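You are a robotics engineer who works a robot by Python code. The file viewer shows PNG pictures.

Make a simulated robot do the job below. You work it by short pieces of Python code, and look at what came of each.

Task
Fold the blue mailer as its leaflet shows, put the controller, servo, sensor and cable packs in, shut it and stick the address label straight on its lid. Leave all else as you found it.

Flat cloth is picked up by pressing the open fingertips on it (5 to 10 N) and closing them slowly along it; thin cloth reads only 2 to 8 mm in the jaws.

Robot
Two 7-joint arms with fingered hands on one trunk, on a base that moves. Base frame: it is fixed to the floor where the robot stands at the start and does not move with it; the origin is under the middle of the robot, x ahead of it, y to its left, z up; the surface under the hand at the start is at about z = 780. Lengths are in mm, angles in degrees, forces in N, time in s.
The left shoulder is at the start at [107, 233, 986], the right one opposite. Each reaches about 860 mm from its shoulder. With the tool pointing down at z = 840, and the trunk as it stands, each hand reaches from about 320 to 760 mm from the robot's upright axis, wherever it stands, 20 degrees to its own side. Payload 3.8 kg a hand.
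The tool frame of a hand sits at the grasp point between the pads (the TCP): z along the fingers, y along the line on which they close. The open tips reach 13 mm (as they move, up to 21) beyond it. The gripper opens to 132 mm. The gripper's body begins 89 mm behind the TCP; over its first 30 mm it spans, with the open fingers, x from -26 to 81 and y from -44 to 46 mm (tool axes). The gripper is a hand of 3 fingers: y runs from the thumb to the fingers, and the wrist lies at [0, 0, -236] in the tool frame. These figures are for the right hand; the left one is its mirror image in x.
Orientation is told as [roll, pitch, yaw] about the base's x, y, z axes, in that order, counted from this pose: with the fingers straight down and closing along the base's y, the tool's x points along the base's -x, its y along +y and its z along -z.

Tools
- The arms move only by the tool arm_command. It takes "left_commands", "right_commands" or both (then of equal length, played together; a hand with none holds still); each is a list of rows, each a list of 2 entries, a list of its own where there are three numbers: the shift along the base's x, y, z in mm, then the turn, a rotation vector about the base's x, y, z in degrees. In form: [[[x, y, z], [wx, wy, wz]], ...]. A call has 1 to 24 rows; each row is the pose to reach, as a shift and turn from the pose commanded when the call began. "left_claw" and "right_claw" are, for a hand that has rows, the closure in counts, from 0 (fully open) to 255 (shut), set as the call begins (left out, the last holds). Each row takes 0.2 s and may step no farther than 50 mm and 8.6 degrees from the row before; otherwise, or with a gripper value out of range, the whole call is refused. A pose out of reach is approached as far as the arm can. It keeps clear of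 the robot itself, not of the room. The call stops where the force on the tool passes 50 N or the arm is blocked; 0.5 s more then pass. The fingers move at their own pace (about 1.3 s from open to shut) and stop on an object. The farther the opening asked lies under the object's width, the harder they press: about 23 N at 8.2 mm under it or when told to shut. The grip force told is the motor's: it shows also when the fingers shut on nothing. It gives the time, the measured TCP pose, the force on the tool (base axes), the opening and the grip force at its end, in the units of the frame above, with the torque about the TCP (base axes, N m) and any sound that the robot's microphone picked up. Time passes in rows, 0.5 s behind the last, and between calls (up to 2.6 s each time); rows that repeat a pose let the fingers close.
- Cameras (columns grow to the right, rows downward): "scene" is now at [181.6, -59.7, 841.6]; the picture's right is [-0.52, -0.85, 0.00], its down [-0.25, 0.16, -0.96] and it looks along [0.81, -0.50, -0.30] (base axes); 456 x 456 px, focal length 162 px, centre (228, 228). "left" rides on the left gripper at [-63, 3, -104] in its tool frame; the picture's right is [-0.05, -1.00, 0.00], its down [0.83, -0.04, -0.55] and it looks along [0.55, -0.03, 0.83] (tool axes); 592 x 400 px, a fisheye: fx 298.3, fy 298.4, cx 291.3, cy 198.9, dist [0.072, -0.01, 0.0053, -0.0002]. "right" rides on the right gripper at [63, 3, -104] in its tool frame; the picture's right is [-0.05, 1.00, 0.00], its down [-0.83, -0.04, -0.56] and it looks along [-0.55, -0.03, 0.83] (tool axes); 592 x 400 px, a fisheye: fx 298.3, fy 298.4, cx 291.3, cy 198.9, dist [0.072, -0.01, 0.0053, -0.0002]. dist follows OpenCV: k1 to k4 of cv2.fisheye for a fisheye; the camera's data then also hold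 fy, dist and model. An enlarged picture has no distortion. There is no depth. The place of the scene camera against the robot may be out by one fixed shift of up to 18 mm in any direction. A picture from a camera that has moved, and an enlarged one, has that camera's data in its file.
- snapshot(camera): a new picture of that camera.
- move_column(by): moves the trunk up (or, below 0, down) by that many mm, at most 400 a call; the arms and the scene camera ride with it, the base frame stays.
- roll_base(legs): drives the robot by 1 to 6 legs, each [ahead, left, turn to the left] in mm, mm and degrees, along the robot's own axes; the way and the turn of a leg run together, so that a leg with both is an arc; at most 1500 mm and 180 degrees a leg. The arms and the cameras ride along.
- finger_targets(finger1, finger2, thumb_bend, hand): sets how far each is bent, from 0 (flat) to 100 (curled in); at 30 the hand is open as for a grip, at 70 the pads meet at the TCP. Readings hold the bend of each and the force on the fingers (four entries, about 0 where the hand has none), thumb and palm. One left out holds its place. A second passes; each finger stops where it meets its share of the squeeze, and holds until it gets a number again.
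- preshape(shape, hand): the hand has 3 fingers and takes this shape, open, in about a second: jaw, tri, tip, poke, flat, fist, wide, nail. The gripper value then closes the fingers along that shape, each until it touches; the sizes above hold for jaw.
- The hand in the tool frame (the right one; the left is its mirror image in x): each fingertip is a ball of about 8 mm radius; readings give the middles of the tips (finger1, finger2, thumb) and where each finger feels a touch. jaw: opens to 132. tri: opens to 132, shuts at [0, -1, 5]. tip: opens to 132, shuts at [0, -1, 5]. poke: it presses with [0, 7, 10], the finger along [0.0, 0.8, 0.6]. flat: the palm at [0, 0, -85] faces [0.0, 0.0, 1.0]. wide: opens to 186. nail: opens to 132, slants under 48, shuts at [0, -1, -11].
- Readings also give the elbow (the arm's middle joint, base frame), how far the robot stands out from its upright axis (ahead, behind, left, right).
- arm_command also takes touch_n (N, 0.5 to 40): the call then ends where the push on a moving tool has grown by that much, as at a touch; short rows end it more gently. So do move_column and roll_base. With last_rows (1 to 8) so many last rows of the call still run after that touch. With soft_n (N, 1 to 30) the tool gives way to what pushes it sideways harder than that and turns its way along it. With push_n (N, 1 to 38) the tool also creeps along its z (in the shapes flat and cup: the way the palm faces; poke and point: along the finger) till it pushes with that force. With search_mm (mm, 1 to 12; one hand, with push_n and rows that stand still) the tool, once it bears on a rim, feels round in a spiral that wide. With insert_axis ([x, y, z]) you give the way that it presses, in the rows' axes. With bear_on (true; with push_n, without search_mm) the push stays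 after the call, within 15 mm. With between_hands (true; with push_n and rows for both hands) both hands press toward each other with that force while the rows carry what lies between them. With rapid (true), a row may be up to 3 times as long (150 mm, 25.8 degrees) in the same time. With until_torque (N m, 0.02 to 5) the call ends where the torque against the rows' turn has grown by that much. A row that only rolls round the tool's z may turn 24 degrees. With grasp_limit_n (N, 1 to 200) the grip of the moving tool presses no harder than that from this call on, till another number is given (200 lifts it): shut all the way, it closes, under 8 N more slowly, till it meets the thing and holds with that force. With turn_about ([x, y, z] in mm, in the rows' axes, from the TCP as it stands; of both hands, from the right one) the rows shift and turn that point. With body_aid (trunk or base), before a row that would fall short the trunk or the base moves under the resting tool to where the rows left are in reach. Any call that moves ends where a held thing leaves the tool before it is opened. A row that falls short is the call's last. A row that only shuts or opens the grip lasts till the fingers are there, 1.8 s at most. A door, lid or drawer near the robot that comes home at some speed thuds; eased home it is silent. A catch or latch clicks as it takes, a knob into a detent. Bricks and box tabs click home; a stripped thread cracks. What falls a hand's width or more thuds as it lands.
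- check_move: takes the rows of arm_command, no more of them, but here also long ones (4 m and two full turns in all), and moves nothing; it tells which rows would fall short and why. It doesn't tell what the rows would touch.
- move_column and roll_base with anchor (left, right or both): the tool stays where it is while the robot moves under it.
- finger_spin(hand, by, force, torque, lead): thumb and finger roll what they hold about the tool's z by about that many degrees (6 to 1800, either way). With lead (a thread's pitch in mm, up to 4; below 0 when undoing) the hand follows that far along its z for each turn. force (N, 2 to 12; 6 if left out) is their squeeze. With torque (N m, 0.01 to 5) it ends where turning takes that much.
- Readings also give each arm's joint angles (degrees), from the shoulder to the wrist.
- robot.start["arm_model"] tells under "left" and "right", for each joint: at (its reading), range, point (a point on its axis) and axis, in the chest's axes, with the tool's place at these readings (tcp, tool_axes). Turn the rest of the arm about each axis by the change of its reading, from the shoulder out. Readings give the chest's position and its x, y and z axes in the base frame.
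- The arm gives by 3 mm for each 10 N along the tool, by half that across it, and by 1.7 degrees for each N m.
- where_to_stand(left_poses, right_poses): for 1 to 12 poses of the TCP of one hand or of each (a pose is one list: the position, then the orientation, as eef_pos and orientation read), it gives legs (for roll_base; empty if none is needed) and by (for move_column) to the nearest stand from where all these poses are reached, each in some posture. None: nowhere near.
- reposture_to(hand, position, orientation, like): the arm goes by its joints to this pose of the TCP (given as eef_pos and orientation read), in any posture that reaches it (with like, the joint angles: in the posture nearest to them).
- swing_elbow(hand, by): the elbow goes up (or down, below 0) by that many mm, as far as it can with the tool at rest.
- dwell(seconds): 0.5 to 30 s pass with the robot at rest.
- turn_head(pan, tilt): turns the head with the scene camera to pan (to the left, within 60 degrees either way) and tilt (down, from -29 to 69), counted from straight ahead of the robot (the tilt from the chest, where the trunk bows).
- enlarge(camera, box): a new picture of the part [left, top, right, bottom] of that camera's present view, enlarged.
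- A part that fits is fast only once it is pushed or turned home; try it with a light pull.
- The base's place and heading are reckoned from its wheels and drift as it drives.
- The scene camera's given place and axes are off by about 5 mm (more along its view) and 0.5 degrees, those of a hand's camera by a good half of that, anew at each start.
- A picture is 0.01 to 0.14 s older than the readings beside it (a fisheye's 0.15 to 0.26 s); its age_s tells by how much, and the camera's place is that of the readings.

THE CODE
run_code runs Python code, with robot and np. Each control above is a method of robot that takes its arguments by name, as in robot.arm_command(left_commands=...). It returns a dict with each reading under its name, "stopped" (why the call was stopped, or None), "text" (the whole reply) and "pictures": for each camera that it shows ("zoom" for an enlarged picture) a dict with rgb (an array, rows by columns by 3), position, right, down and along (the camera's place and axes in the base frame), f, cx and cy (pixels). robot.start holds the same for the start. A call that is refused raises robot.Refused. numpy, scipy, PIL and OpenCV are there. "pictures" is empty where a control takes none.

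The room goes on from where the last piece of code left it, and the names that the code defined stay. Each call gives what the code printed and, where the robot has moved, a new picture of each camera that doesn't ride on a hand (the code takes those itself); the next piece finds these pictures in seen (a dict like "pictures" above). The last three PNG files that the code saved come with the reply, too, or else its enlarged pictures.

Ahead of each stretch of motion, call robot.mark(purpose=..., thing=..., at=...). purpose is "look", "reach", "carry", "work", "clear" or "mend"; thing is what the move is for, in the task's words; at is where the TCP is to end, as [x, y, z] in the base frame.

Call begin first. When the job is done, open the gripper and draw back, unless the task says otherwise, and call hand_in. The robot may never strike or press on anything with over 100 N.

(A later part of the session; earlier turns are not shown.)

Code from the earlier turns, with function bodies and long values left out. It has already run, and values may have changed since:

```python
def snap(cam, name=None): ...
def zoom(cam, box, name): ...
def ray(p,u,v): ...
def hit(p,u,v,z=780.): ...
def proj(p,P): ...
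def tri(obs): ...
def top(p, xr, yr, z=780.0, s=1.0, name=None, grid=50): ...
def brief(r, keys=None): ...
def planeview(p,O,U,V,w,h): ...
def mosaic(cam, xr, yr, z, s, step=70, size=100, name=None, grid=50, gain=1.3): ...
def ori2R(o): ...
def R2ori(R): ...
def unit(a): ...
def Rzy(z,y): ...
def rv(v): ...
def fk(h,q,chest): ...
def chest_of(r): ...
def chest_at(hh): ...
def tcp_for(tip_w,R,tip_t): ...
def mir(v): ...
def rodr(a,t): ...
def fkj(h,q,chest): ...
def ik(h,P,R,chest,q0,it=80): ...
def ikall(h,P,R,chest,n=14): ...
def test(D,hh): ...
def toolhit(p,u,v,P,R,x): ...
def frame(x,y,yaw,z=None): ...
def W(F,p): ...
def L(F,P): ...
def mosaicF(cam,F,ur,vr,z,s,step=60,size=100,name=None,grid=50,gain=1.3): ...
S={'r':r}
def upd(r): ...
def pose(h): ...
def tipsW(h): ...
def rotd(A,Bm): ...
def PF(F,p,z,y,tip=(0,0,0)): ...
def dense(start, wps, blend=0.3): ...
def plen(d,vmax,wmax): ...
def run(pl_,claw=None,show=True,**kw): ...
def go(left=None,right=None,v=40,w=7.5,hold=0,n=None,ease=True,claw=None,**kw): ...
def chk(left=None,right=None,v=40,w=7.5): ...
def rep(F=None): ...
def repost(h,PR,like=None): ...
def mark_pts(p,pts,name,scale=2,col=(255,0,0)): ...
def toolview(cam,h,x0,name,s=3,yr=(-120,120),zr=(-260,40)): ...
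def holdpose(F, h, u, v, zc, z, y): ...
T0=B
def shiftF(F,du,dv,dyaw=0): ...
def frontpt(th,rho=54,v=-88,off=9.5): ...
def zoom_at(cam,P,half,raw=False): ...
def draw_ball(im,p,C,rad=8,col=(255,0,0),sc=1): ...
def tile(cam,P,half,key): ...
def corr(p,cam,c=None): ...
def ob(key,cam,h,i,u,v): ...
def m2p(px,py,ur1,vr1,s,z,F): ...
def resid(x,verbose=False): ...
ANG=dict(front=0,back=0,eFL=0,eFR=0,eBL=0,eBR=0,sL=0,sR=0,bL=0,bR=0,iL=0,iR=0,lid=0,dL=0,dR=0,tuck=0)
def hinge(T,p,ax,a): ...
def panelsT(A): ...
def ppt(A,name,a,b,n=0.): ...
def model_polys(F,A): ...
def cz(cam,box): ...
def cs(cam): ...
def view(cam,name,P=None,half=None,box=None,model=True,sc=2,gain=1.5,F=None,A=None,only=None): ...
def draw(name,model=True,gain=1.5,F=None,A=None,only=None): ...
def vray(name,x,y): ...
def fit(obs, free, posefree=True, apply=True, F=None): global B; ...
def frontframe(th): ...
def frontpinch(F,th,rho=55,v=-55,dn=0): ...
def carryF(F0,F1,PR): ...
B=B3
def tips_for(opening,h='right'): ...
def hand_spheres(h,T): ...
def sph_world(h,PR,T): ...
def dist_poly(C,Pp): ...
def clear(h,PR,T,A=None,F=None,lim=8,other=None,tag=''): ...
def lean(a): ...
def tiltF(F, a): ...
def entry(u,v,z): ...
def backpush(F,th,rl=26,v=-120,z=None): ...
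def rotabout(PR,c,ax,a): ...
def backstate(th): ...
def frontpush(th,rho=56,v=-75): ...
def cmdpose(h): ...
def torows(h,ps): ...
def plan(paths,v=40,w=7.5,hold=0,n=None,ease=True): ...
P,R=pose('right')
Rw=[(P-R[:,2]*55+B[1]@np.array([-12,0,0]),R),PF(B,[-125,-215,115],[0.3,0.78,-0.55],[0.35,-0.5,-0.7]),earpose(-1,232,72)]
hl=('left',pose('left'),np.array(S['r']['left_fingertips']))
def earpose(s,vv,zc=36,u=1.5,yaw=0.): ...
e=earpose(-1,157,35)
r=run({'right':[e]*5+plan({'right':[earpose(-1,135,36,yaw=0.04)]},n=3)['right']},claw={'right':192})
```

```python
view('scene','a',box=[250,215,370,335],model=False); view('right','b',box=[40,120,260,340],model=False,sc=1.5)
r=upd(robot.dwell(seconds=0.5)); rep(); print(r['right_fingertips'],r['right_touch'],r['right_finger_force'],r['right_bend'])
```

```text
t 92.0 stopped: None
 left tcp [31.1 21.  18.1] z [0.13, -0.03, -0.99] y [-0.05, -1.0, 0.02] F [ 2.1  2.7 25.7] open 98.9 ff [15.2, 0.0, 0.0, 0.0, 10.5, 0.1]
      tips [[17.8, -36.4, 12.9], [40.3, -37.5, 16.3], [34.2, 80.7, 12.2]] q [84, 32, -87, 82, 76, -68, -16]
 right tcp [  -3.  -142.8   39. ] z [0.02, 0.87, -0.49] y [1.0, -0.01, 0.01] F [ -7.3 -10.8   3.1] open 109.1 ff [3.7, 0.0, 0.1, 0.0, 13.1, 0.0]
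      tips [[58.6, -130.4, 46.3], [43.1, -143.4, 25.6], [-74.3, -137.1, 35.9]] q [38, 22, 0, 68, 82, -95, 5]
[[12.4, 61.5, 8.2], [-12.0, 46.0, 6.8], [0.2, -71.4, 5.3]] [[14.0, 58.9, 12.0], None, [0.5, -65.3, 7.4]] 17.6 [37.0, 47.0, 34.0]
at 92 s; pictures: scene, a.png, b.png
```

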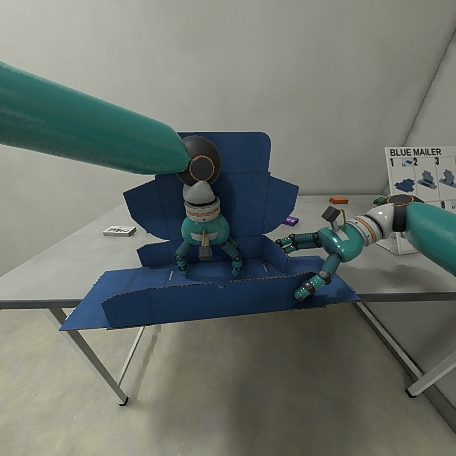

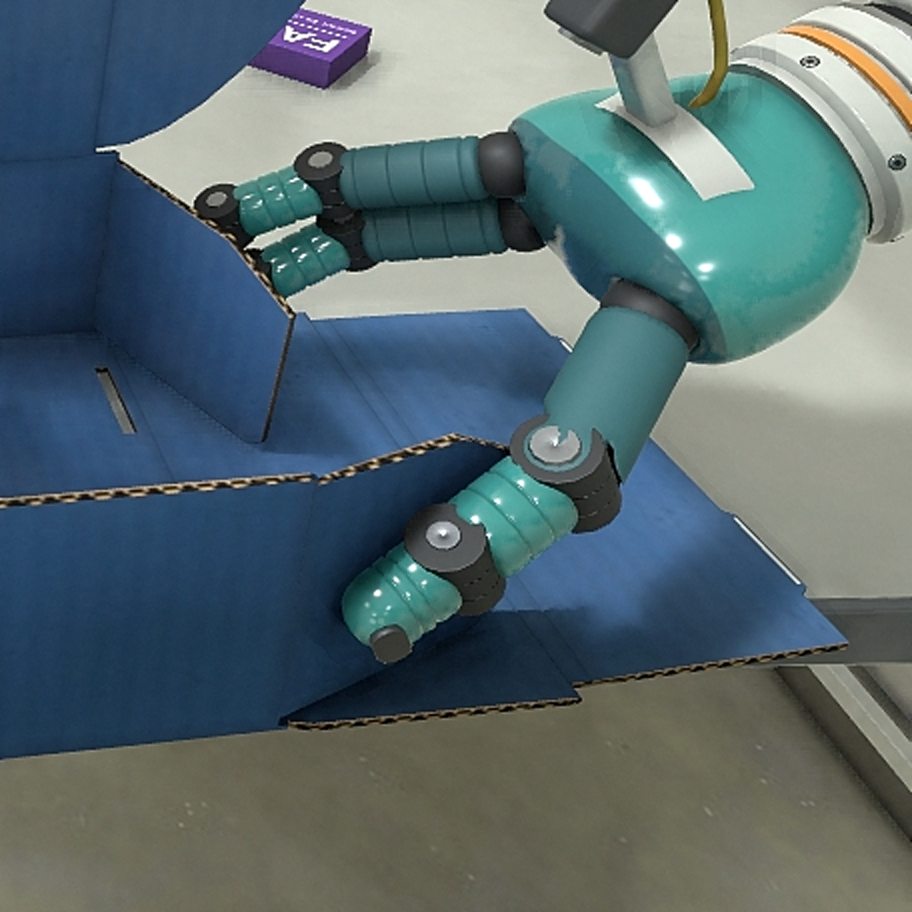

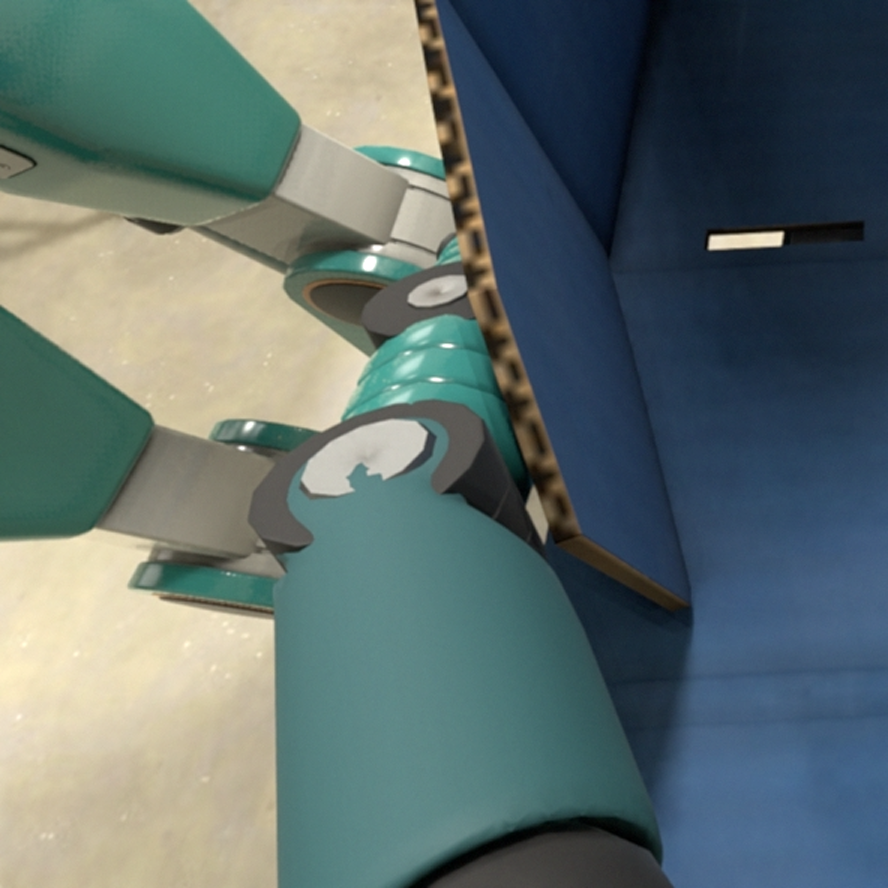

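```python
pl_=plan({'right':[earpose(-1,163,30)]},n=4,hold=5)
r=run(pl_); print(r['right_fingertips'],r['right_finger_force'])
ANG.update(eFR=55,eBR=55); view('right','b',sc=1.6)
```

```text
t 94.3 stopped: stopped in row 8 (right hand): the held thing left the tool; the commanded pose is now the measured one
 left tcp [36.8 21.4 19.1] z [0.14, -0.03, -0.99] y [-0.04, -1.0, 0.02] F [ 0.8 -0.2  1. ] open 98.5 ff [0.6, 0.1, 0.0, 0.0, 0.2, 0.1]
      tips [[23.4, -30.4, 12.2], [46.7, -37.0, 17.5], [39.0, 76.9, 13.4]] q [85, 32, -86, 82, 75, -69, -15]
 right tcp [   0.1 -168.1   34.1] z [0.01, 0.87, -0.5] y [1.0, -0.0, 0.01] F [-0.2 -0.4 -0.5] open 30.8 ff [0.0, 0.0, 0.0, 0.0, 0.4, 0.0]
      tips [[19.9, -159.1, 43.2], [12.0, -171.2, 22.4], [-20.5, -168.1, 33.4]] q [39, 24, 1, 64, 83, -97, 1]
[[12.3, 19.8, 3.5], [-11.7, 11.8, 3.3], [-0.5, -20.6, 0.2]] 10.3
at 95 s; pictures: scene, b.png
```

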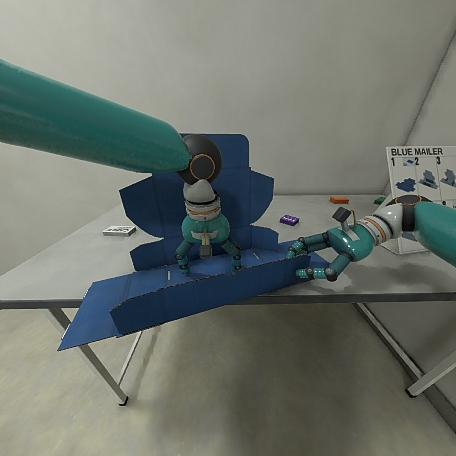

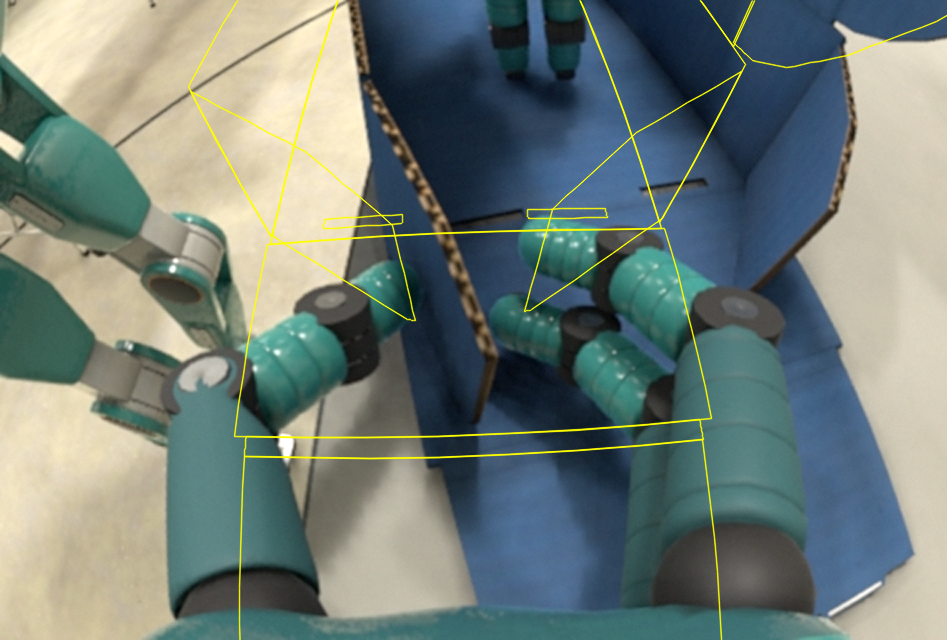

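```python
view('scene','a',box=[45,90,365,410],model=False); view('left','c',sc=1.6,model=False); draw('b',model=False)
```

```text
at 95 s; pictures: a.png, c.png, b.png
```

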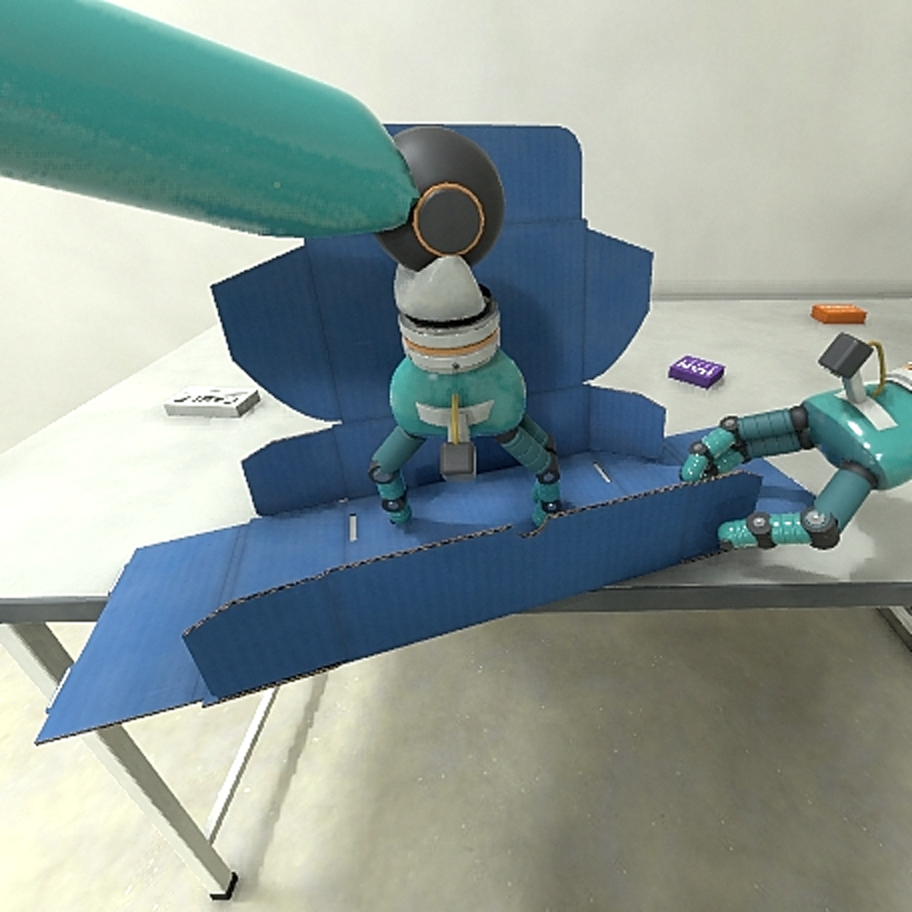

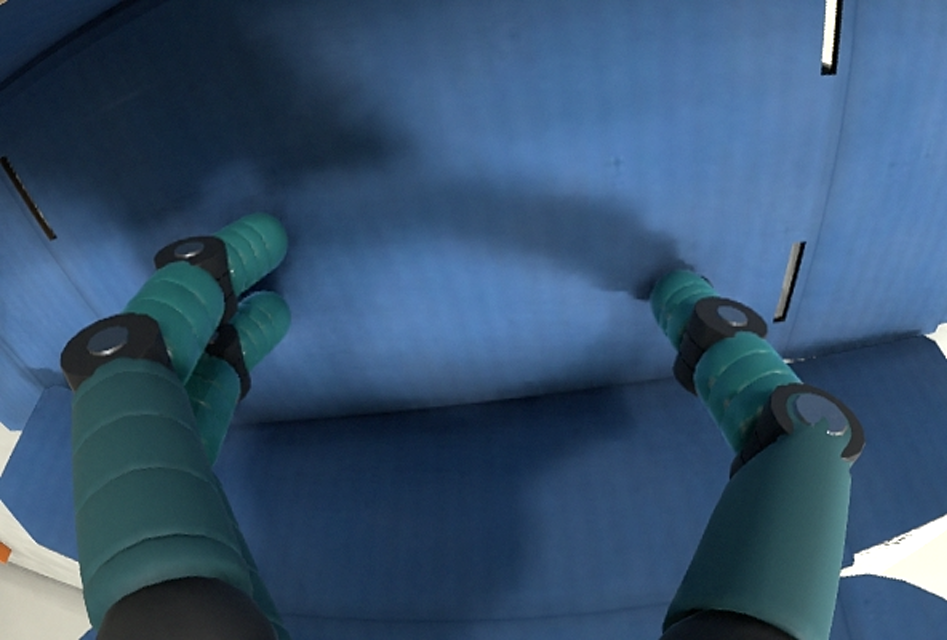

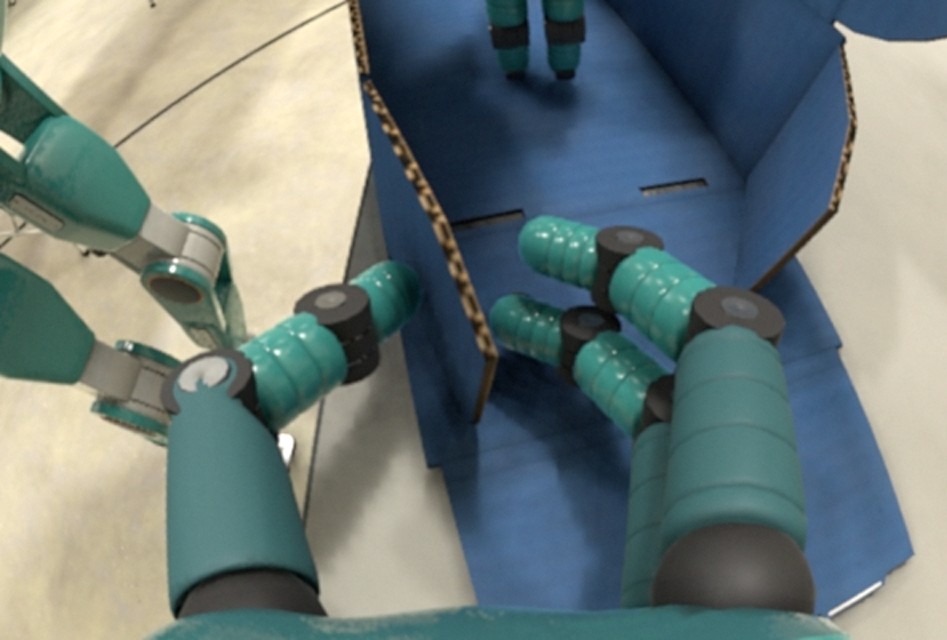

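```python
B=shiftF(B,15,5,15); ANG.update(eFR=5,eBR=25)
fit([('a',37,743,'iL',-71,276.5),('a',136,549,'iL',71,276.5),('a',185,635,'eFL',-134,190.5),('a',242,461,'eBL',134,190.5),('a',213,286,'dL',272,174),('a',653,253,'dR',272,-174),('a',585,220,'lid',301,-109),('a',353,527,'base',39.5,114.3,1.5),('a',602,472,'base',39.5,-114.3,1.5),
     ('b',674,186,'base',39.5,-114.3,1.5),('b',364,76,'front',-151.5,-118),('b',492,358,'eFR',-134,-190.5),('b',835,208,'eBR',134,-190.5),('b',838,22,'back',152,-118),('b',912,553,'iR',71,-276.5),('c',790,281,'base',39.5,114.3,1.5),('c',29,198,'base',39.5,-114.3,1.5)],['front','back','lid','eFR','eBR'])
draw('a'); draw('b'); rep()
```

```text
shift [-7.3 -4.2 -4.9] {'front': np.float64(106.8), 'back': np.float64(75.5), 'lid': np.float64(5.8), 'eFR': np.float64(19.8), 'eBR': np.float64(35.6)} res [ 7.5  2.9  5.6  1.1  5.5  3.6  5.1  7.9 15.1 17.1  3.5  0.2  3.5 11.7 19.4  7.7 61.7]
box in table frame [-96.4  -5.8] 15.0
t 94.3 stopped: stopped in row 8 (right hand): the held thing left the tool; the commanded pose is now the measured one
 left tcp [31.3 17.1 19.1] z [0.13, -0.05, -0.99] y [-0.21, -0.98, 0.02] F [ 0.7 -0.3  1. ] open 98.5 ff [0.6, 0.1, 0.0, 0.0, 0.2, 0.1]
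      tips [[9.0, -31.5, 12.2], [30.8, -42.1, 17.5], [43.2, 71.4, 13.4]] q [85, 32, -86, 82, 75, -69, -15]
 right tcp [ -38.1 -163.    34.1] z [0.16, 0.85, -0.5] y [0.98, -0.18, 0.01] F [-0.2 -0.3 -0.5] open 30.8 ff [0.0, 0.0, 0.0, 0.0, 0.4, 0.0]
      tips [[-17.0, -157.5, 43.2], [-26.9, -168.1, 22.4], [-58.4, -159.3, 33.4]] q [39, 24, 1, 64, 83, -97, 1]
at 95 s; pictures: a.png, b.png
```

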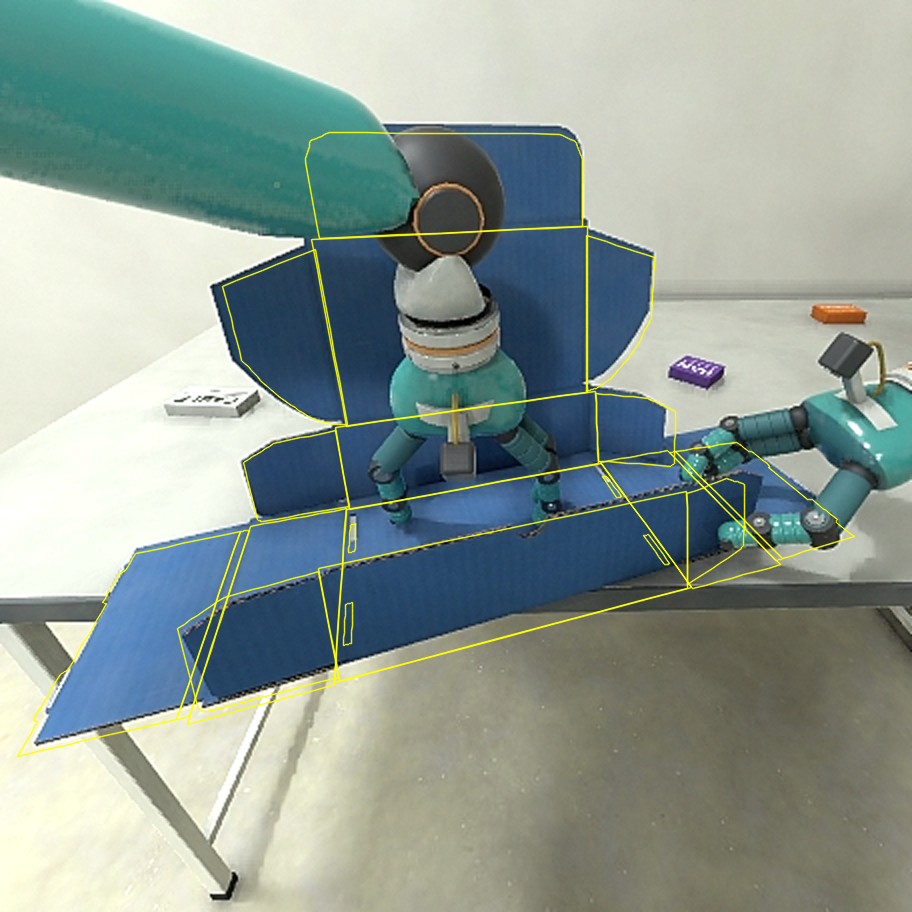

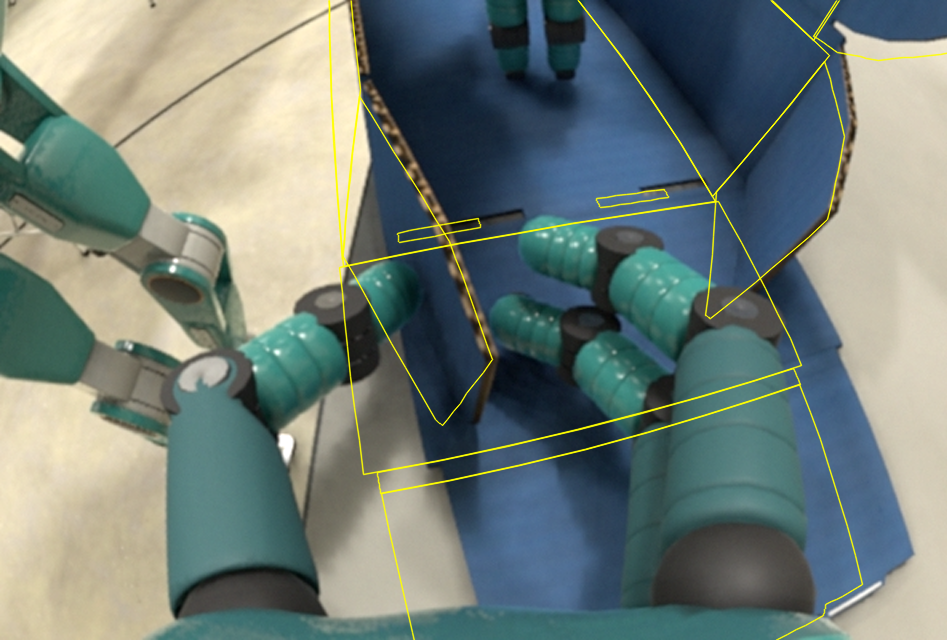

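```python
fit([('a',37,743,'iL',-71,276.5),('a',136,549,'iL',71,276.5),('a',185,635,'eFL',-134,190.5),('a',242,461,'eBL',134,190.5),('a',213,286,'dL',272,174),('a',653,253,'dR',272,-174),('a',585,220,'lid',301,-109),('a',353,527,'base',39.5,114.3,1.5),('a',602,472,'base',39.5,-114.3,1.5),
     ('b',674,186,'base',39.5,-114.3,1.5),('b',364,76,'front',-151.5,-118),('b',492,358,'eFR',-134,-190.5),('b',835,208,'eBR',134,-190.5),('b',838,22,'back',152,-118),('b',912,553,'iR',71,-276.5),('c',790,281,'base',39.5,114.3,1.5),('c',29,198,'base',-39.5,-114.3,1.5)],['front','back','lid','eFR','eBR'])
draw('b'); rep()
```

```text
shift [14.9 -0.9  2.1] {'front': np.float64(92.5), 'back': np.float64(84.3), 'lid': np.float64(1.3), 'eFR': np.float64(11.8), 'eBR': np.float64(39.5)} res [2.  0.5 2.6 1.7 0.5 1.6 2.2 1.3 1.8 2.  2.7 2.6 2.3 9.  1.9 3.5 2.2]
box in table frame [-81.8  -2.9] 17.2
t 94.3 stopped: stopped in row 8 (right hand): the held thing left the tool; the commanded pose is now the measured one
 left tcp [17.1 17.5 19.1] z [0.13, -0.06, -0.99] y [-0.25, -0.97, 0.02] F [ 0.7 -0.3  1. ] open 98.5 ff [0.6, 0.1, 0.0, 0.0, 0.2, 0.1]
      tips [[-7.0, -30.3, 12.2], [14.3, -41.7, 17.5], [31.0, 71.3, 13.4]] q [85, 32, -86, 82, 75, -69, -15]
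 right tcp [ -59.  -159.9   34.1] z [0.19, 0.85, -0.5] y [0.98, -0.22, 0.01] F [-0.3 -0.3 -0.5] open 30.8 ff [0.0, 0.0, 0.0, 0.0, 0.4, 0.0]
      tips [[-37.8, -155.3, 43.2], [-48.0, -165.4, 22.4], [-79.1, -155.5, 33.4]] q [39, 24, 1, 64, 83, -97, 1]
at 95 s; pictures: b.png
```

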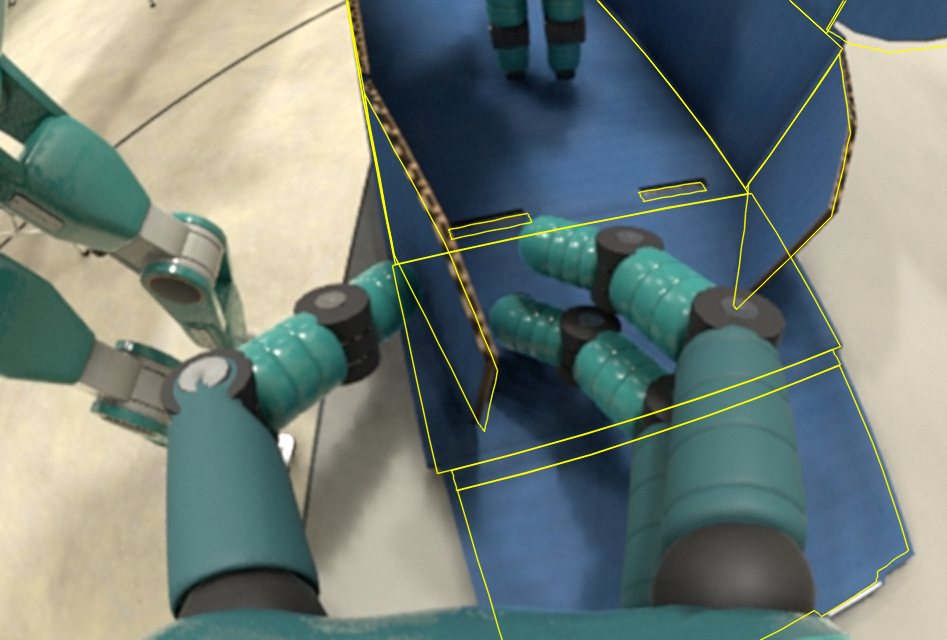

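```python
ANG.update(front=92,back=85,eFR=13)
g=pose('right'); g1=(g[0]+B[1]@np.array([-9,0,0]),g[1]); piv=W(B,[30,100,0])
Rw=[g1]+[rotabout(g1,piv,[0,0,1],-a) for a in (6,12,17)]
Bn=rotabout(B,piv,[0,0,1],-17); print(L(T0,Bn[0]))
hl_=holdpose(Bn,'left',28,8,20,lean(8),[0,-1,0]); Pl,Rl=pose('left')
robot.mark(purpose="mend", thing="blue mailer", at=Rw[-1][0].round().tolist())
pl_=plan({'right':Rw},v=14,w=3); N=len(pl_['right'])
up=(Pl+[0,0,8],Rl); d=dense(up,[hl_]); pl_['left']=[d[int((len(d)-1)*i/(N-1))] for i in range(N)]
r=run(pl_); B=Bn
view('scene','a',box=[50,90,390,430]); view('right','b',sc=1.6)
```

```text
[-112.4    1.4    0. ]
t 97.5 stopped: None
 left tcp [ 4.9  9.6 24.3] z [0.12, -0.07, -0.99] y [-0.3, -0.95, 0.03] F [0.  0.1 0.8] open 98.2 ff [0.1, 0.0, 0.0, 0.0, 0.1, 0.1]
      tips [[-23.0, -42.7, 19.4], [-0.6, -49.4, 23.1], [23.0, 65.9, 18.4]] q [85, 31, -86, 83, 75, -69, -16]
 right tcp [-139.5 -118.5   33. ] z [0.42, 0.76, -0.5] y [0.87, -0.49, 0.0] F [-0.   0.2  0.1] open 45.9 ff [0.0, 0.2, 0.1, 0.1, 0.0, 0.0]
      tips [[-107.2, -124.1, 40.8], [-112.7, -134.4, 19.5], [-165.3, -100.0, 30.4]] q [13, 20, 4, 102, 77, -86, 22]
at 98 s; pictures: scene, a.png, b.png
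```

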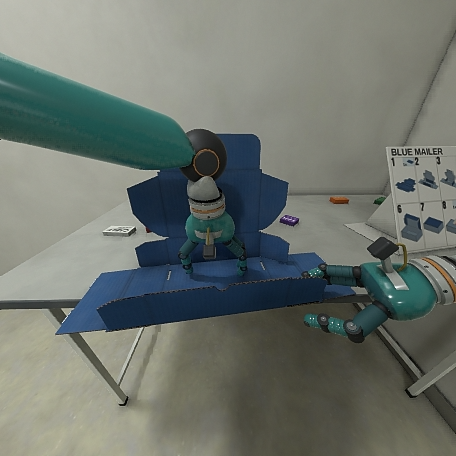

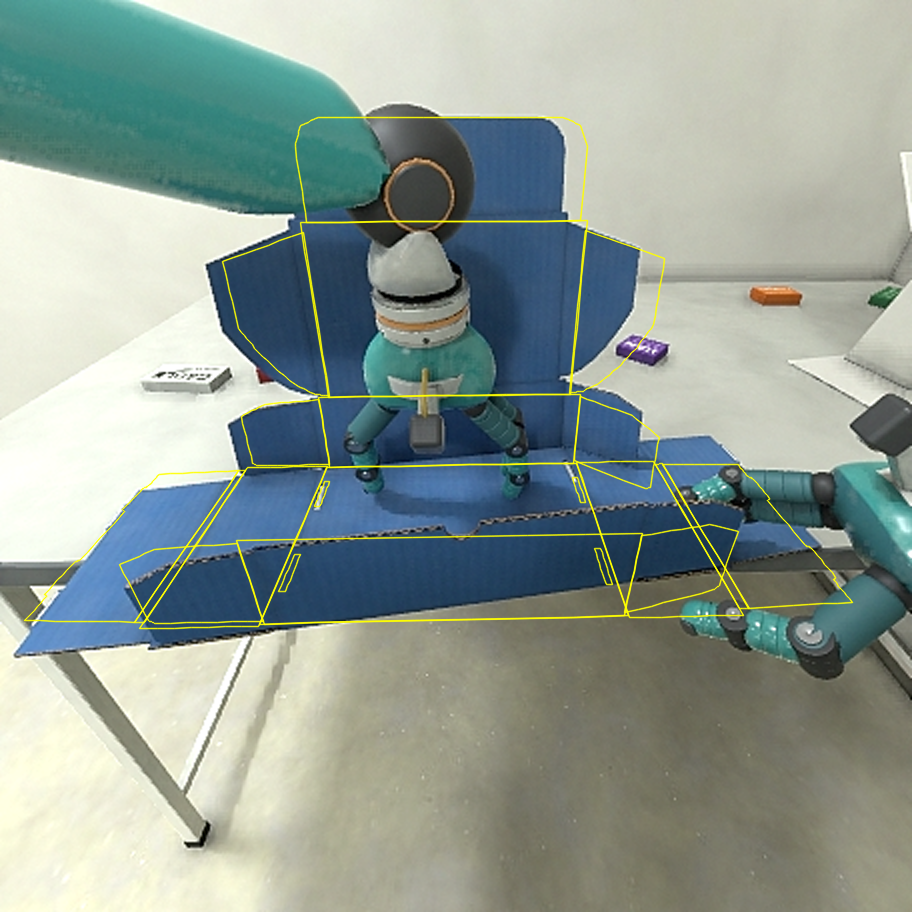

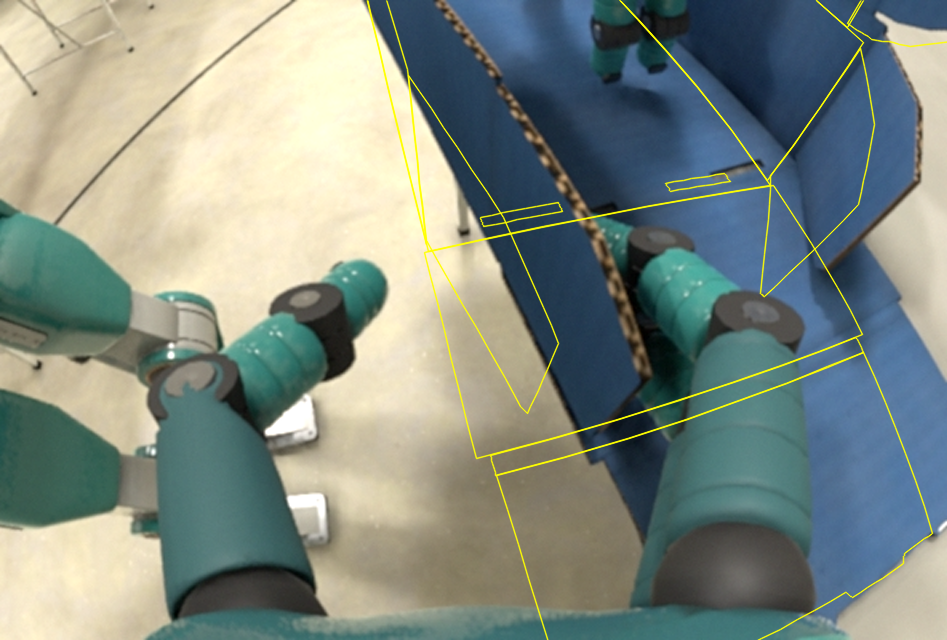

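```python
fit([('a',15,655,'iL',-71,276.5),('a',143,490,'iL',71,276.5),('a',127,586,'eFL',-134,190.5),('a',229,424,'eBL',134,190.5),('a',206,264,'dL',272,174),('a',640,248,'dR',272,-174),('a',567,213,'lid',301,-109),('a',711,436,'iR',71,-276.5),
     ('b',737,170,'base',39.5,-114.3,1.5),('b',497,77,'front',-151.5,-118),('b',645,376,'eFR',-134,-190.5),('b',918,181,'eBR',134,-190.5),('b',878,17,'back',152,-118),('b',590,463,'sR',-78.3,-197)],['front','back','lid','eFR','eBR'])
rep()
```

```text
shift [10.2 -2.4  6.6] {'front': np.float64(88.7), 'back': np.float64(85.0), 'lid': np.float64(0.3), 'eFR': np.float64(1.1), 'eBR': np.float64(37.8)} res [1.3 2.9 1.5 1.1 0.8 1.7 2.3 3.3 0.1 0.6 0.4 2.3 6.5 0.8]
box in table frame [-102.2   -1. ] 6.8
t 97.5 stopped: None
 left tcp [23.   6.  24.3] z [0.13, -0.05, -0.99] y [-0.12, -0.99, 0.03] F [0.  0.1 0.8] open 98.2 ff [0.1, 0.0, 0.0, 0.0, 0.1, 0.1]
      tips [[5.0, -50.5, 19.4], [28.3, -53.0, 23.1], [30.7, 64.6, 18.4]] q [85, 31, -86, 83, 75, -69, -16]
 right tcp [ -95.9 -146.    33. ] z [0.28, 0.82, -0.5] y [0.95, -0.32, 0.0] F [-0.   0.2  0.1] open 45.9 ff [0.0, 0.2, 0.1, 0.1, 0.0, 0.0]
      tips [[-63.2, -145.7, 40.8], [-66.7, -156.9, 19.5], [-124.6, -132.5, 30.4]] q [13, 20, 4, 102, 77, -86, 22]
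at 98 s; pictures: none, as the robot has not moved
```

```python
g=pose('right'); tgt=(g[0]+B[1]@np.array([-25,8,0]),g[1]); piv=W(B,[30,100,0]); Bn=rotabout(B,piv,[0,0,1],-5.4)
go(right=[tgt],v=10,show=False); B=Bn
def press(h,u,v,F_,z=None,y=None,F=None):
    return holdpose(F or B,h,u,v,11-0.37*F_,z if z is not None else lean(8),y if y is not None else ([0,-1,0] if h=='left' else [0,1,0]))
a=press('left',28,22,-12); b=press('left',28,22,28)
g=pose('right'); mid=(g[0]+B[1]@np.array([16,-22,0]),g[1])
r=go(left=[a,b],right=[mid],n=6)
view('scene','a',box=[50,90,390,430]); view('right','b',sc=1.6)
def earpt(s,fb,th,rho,h):   # fb=-1 front, +1 back ; ball centre on the outer side
    A=dict(ANG); k=('eF' if fb<0 else 'eB')+('L' if s>0 else 'R'); A[k]=th
    return ppt(A,k,fb*(77+h-1.5),s*(118+rho),-9.5)
def handdir(s,yaw,pitch,roll):
    ya,pi_=np.radians([yaw,pitch]); z=np.array([np.sin(ya)*np.cos(pi_),-s*np.cos(ya)*np.cos(pi_),-np.sin(pi_)]); y=np.array([np.cos(ya),s*np.sin(ya),0])
    up=np.array([0,0,1.])-z*z[2]; return z, y*np.cos(np.radians(roll))+unit(up)*np.sin(np.radians(roll))
def frontear(s,th,T):
    yaw=np.interp(th,[0,80,132],[30,40,12]); z,y=handdir(s,yaw,27,18)
    return PF(B,earpt(s,-1,th,58,19),z,y,T[2])
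T24=tips_for(24); hl=('left',pose('left'),np.array(S['r']['left_fingertips']))
for th in (0,25,50,75,100,120,132): clear('right',frontear(-1,th,T24),T24,{'eFR':th},other=hl,tag=th)
```

```text
t 101.5 stopped: None
 left tcp [33.3 20.9 17.5] z [0.14, -0.02, -0.99] y [0.0, -1.0, 0.02] F [-1.9  2.  23.6] open 99.8 ff [11.6, 0.0, 0.1, 0.0, 12.4, 0.0]
      tips [[22.2, -37.2, 12.0], [45.6, -37.0, 15.7], [34.4, 80.9, 11.9]] q [84, 32, -86, 83, 74, -69, -16]
 right tcp [ -83.  -174.9   34.9] z [0.2, 0.84, -0.5] y [0.97, -0.23, 0.0] F [0.5 0.2 0.1] open 45.9 ff [0.0, 0.0, 0.0, 0.0, 0.1, 0.0]
      tips [[-50.4, -171.5, 42.7], [-52.9, -183.0, 21.4], [-112.9, -164.2, 32.3]] q [11, 21, 6, 103, 79, -86, 21]
0 right {'thtip-eFR': 0}
25 right {'thtip-eFR': 0}
50 right {'thtip-eFR': 0}
75 right {'thtip-eFR': 0, 'thd-eFR': 6}
100 right {'thtip-eFR': 0, 'f2J2-eBR': 3, 'thd-eFR': 4, 'f2m-eBR': 4, 'thJ3-eFR': 6, 'f1J2-eBR': 6}
120 right {'thtip-eFR': 0, 'thd-eFR': 2, 'thJ3-eFR': 2, 'f2J2-eBR': 5, 'f2p-eBR': 7, 'thm-eFR': 7}
132 right {'thJ3-eFR': 0, 'thtip-eFR': 0, 'thd-eFR': 1, 'thm-eFR': 3, 'thJ2-eFR': 3, 'thJ2-front': 5, 'HAND f1tip-f1J3': 28}
at 102 s; pictures: scene, a.png, b.png
```

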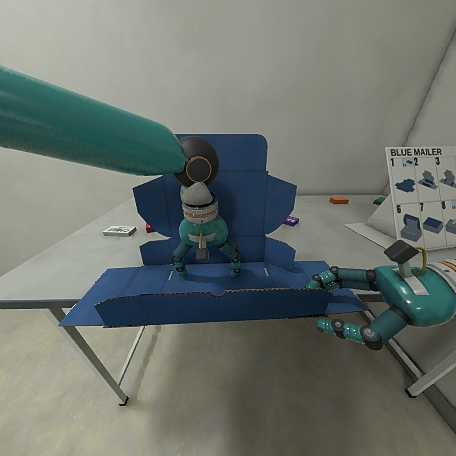

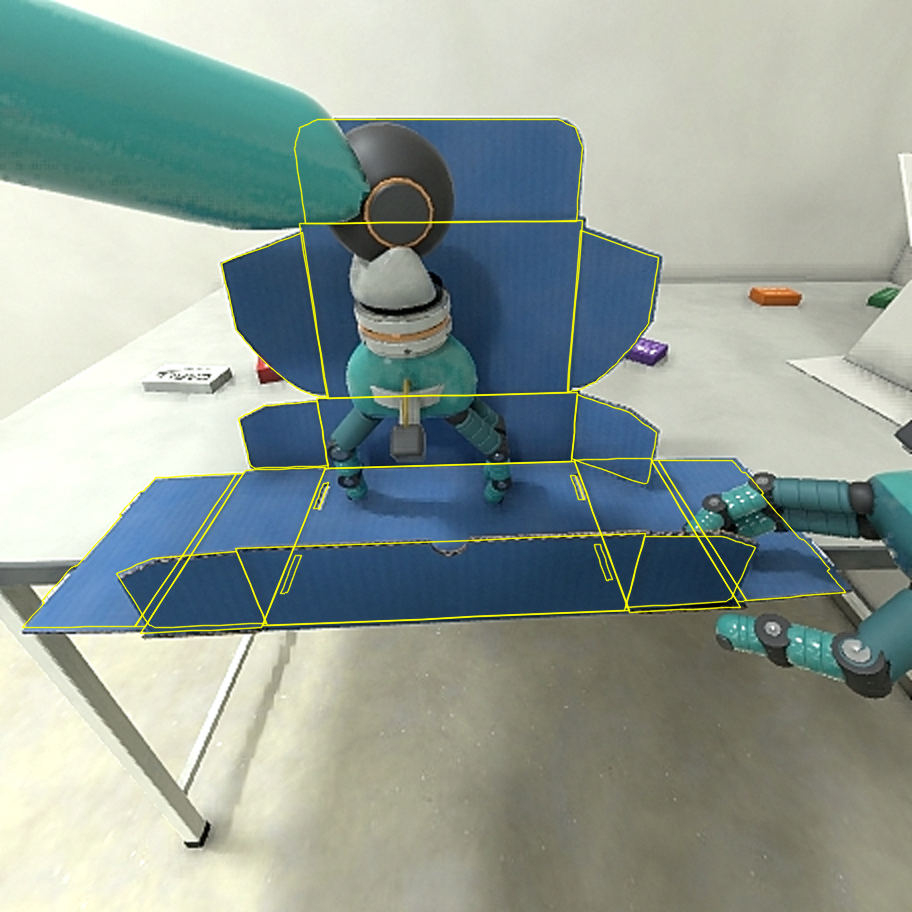

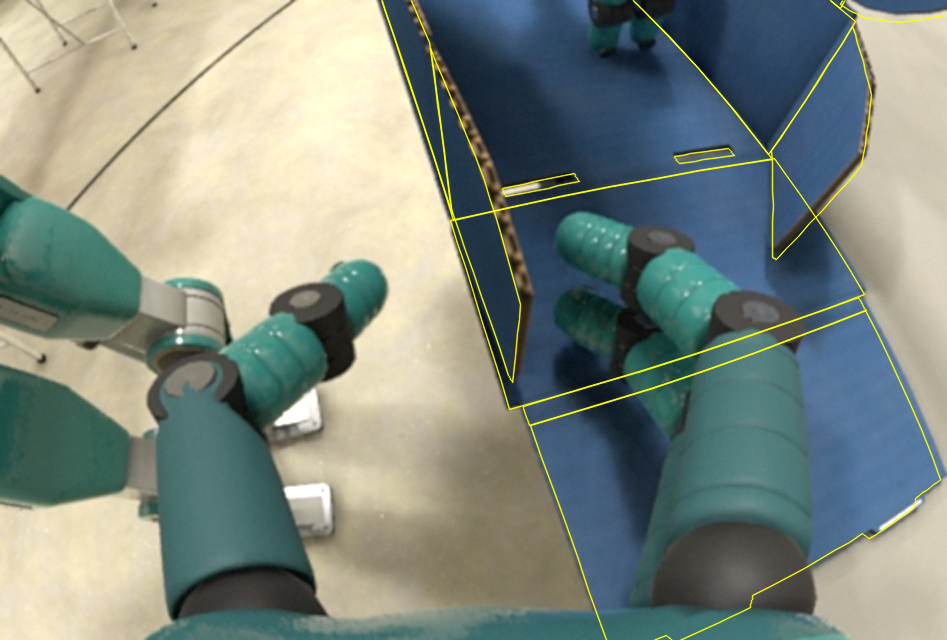

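```python
robot.mark(purpose="work", thing="right front ear of the blue mailer", at=frontear(-1,132,T24)[0].round().tolist())
r=go(right=[frontear(-1,-8,T24)],n=4,claw={'right':222},show=False); TR=np.array(r['right_fingertips']); print(TR.tolist(),r['right_opening'])
r=go(right=[frontear(-1,t,TR) for t in (0,15,30,45,60,75)],v=10)
ANG['eFR']=75; view('right','b',sc=1.6)
```

```text
[[11.2, 20.1, 5.1], [-12.3, 20.1, 4.6], [0.5, -20.8, 3.5]] 23.6
t 105.9 stopped: None
 left tcp [33.3 21.2 17.6] z [0.14, -0.02, -0.99] y [0.0, -1.0, 0.02] F [-2.1  1.7 21.6] open 100.1 ff [10.0, 0.0, 0.0, 0.1, 11.8, 0.0]
      tips [[22.3, -36.9, 12.0], [45.7, -36.7, 15.8], [33.0, 79.7, 12.5]] q [84, 32, -86, 84, 74, -69, -16]
 right tcp [ -10.3 -156.3   26.6] z [0.57, 0.69, -0.45] y [0.82, -0.5, 0.28] F [-0.2 -0.6  0.1] open 24.6 ff [0.1, 0.0, 0.0, 0.0, 0.8, 0.1]
      tips [[9.5, -156.9, 39.4], [8.5, -169.7, 19.8], [-24.6, -143.9, 19.5]] q [9, 10, 5, 106, 61, -66, 16]
at 106 s; pictures: scene, b.png
```

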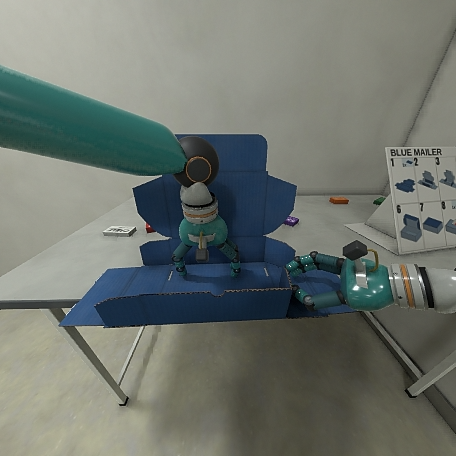

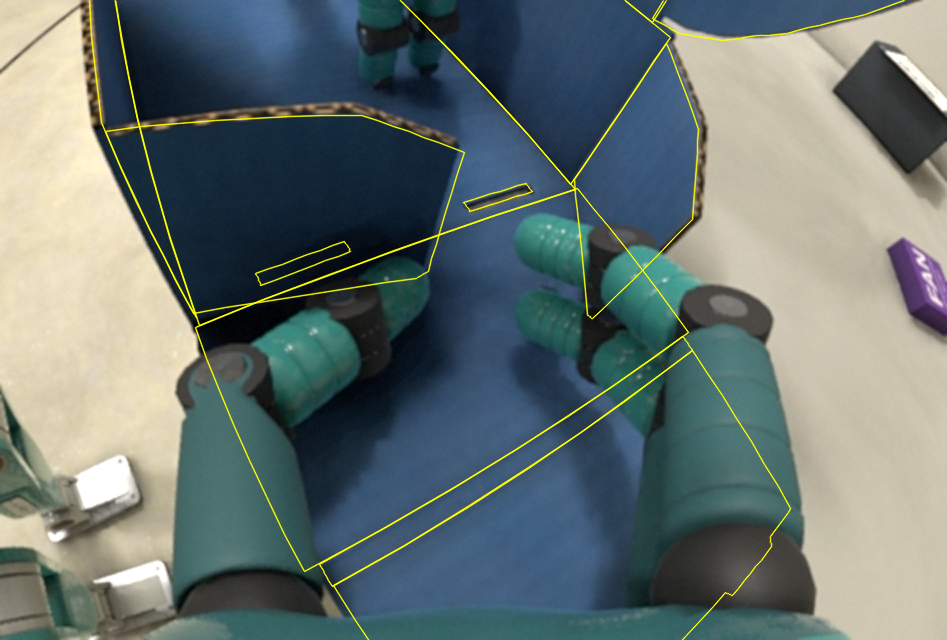

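```python
T40=tips_for(40)
def backear(s,th,T,rho=56):
    z,y=handdir(s,np.interp(th,[30,132],[0,4]),25,-4)
    return PF(B,earpt(s,1,th,rho,38),z,y,T[0])
hl=('left',pose('left'),np.array(S['r']['left_fingertips']))
for th in (25,38,60,90,110,130): clear('right',backear(-1,th,T40),T40,{'eBR':max(th,38),'eFR':max(80,th)},other=hl,tag=th)
go(right=[frontear(-1,t,TR) for t in (90,105,120)],v=12,show=False)
z,y=handdir(-1,8,25,0)
Rw=[frontear(-1,85,TR),PF(B,[10,-190,45],z,y,T40[0]),PF(B,[42,-200,42],z,y,T40[0]),backear(-1,22,T40,60)]
for PR in plan({'right':Rw},v=20)['right']: clear('right',PR,T40,{'eFR':80},other=hl)
```

```text
25 right {'f2tip-sR': 6}
38 right {'f1tip-eBR': 0, 'f2tip-eBR': 6, 'f2tip-sR': 8}
60 right {'f1tip-eBR': 0}
90 right {'f1tip-eBR': 0, 'thtip-eFR': 1}
110 right {'thtip-eFR': -3, 'f1tip-eBR': 0, 'thd-eFR': 3, 'f1d-eBR': 8, 'thJ3-eFR': 8}
130 right {'f1tip-eBR': 0, 'thtip-eFR': 1, 'thd-eFR': 4, 'f1d-eBR': 5, 'thJ3-eFR': 5, 'f1J3-eBR': 8, 'f2tip-eBR': 8}
 right {'thm-eFR': -5, 'thJ3-eFR': -5, 'f2J2-eBR': -3, 'f2p-eBR': 4, 'thJ2-eFR': 5, 'thd-eFR': 6, 'f2m-eBR': 7, 'thtip-base': 7}
 right {'thJ3-eFR': -8, 'thd-eFR': -5, 'f2m-eBR': 1, 'thtip-eFR': 3, 'thm-eFR': 3, 'f2J2-eBR': 4, 'f1J2-eBR': 6, 'f2J3-eBR': 6, 'thtip-base': 7}
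 right {'thtip-eFR': -9, 'thd-eFR': -4, 'thJ3-eFR': 1, 'f2J3-eBR': 4, 'f2d-eBR': 6, 'thtip-sR': 6, 'thtip-base': 7}
 right {'thtip-eFR': 5, 'f1J3-eBR': 6, 'f2d-eBR': 6, 'f2tip-eBR': 7}
 right {}
 right {}
 right {}
 right {}
 right {}
 right {'f2tip-sR': 7, 'f2tip-bR': 7}
 right {'f2tip-sR': 6}
at 108 s; pictures: scene
```

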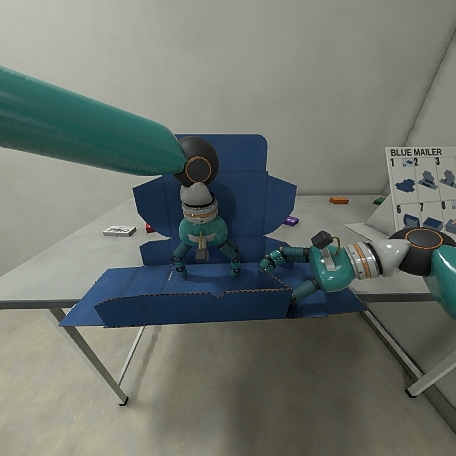

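```python
robot.mark(purpose="work", thing="right back ear of the blue mailer", at=backear(-1,130,T40)[0].round().tolist())
go(right=Rw[:2],v=28,show=False)
r=go(right=Rw[2:],v=20,claw={'right':200},show=False); TR=np.array(r['right_fingertips']); print(TR.tolist())
ANG['eFR']=80; view('right','c',sc=1.6)
r=go(right=[backear(-1,t,TR) for t in (38,52,66,80,95,110,120,130)],v=11,hold=1)
ANG.update(eFR=130,eBR=130); view('right','b',sc=1.6)
```

```text
[[12.1, 28.1, 5.6], [-12.6, 28.0, 5.4], [0.8, -29.1, 3.5]]
t 113.9 stopped: None
 left tcp [33.4 21.3 17.8] z [0.14, -0.02, -0.99] y [-0.0, -1.0, 0.02] F [-1.8  1.1 22.7] open 100.3 ff [10.1, 0.0, 0.1, 0.0, 12.1, 0.0]
      tips [[21.4, -36.9, 11.6], [45.6, -36.6, 16.0], [33.2, 79.8, 12.7]] q [84, 33, -86, 84, 74, -69, -16]
 right tcp [  3.9 -99.   34.5] z [0.06, 0.9, -0.43] y [0.99, -0.1, -0.06] F [-0.7 -1.7  0. ] open 39.6 ff [1.2, 0.0, 0.0, 0.0, 0.8, 0.0]
      tips [[31.8, -92.1, 41.0], [30.8, -102.1, 19.1], [-24.8, -92.7, 35.5]] q [32, 16, 0, 77, 80, -87, 15]
at 114 s; pictures: scene, c.png, b.png
```

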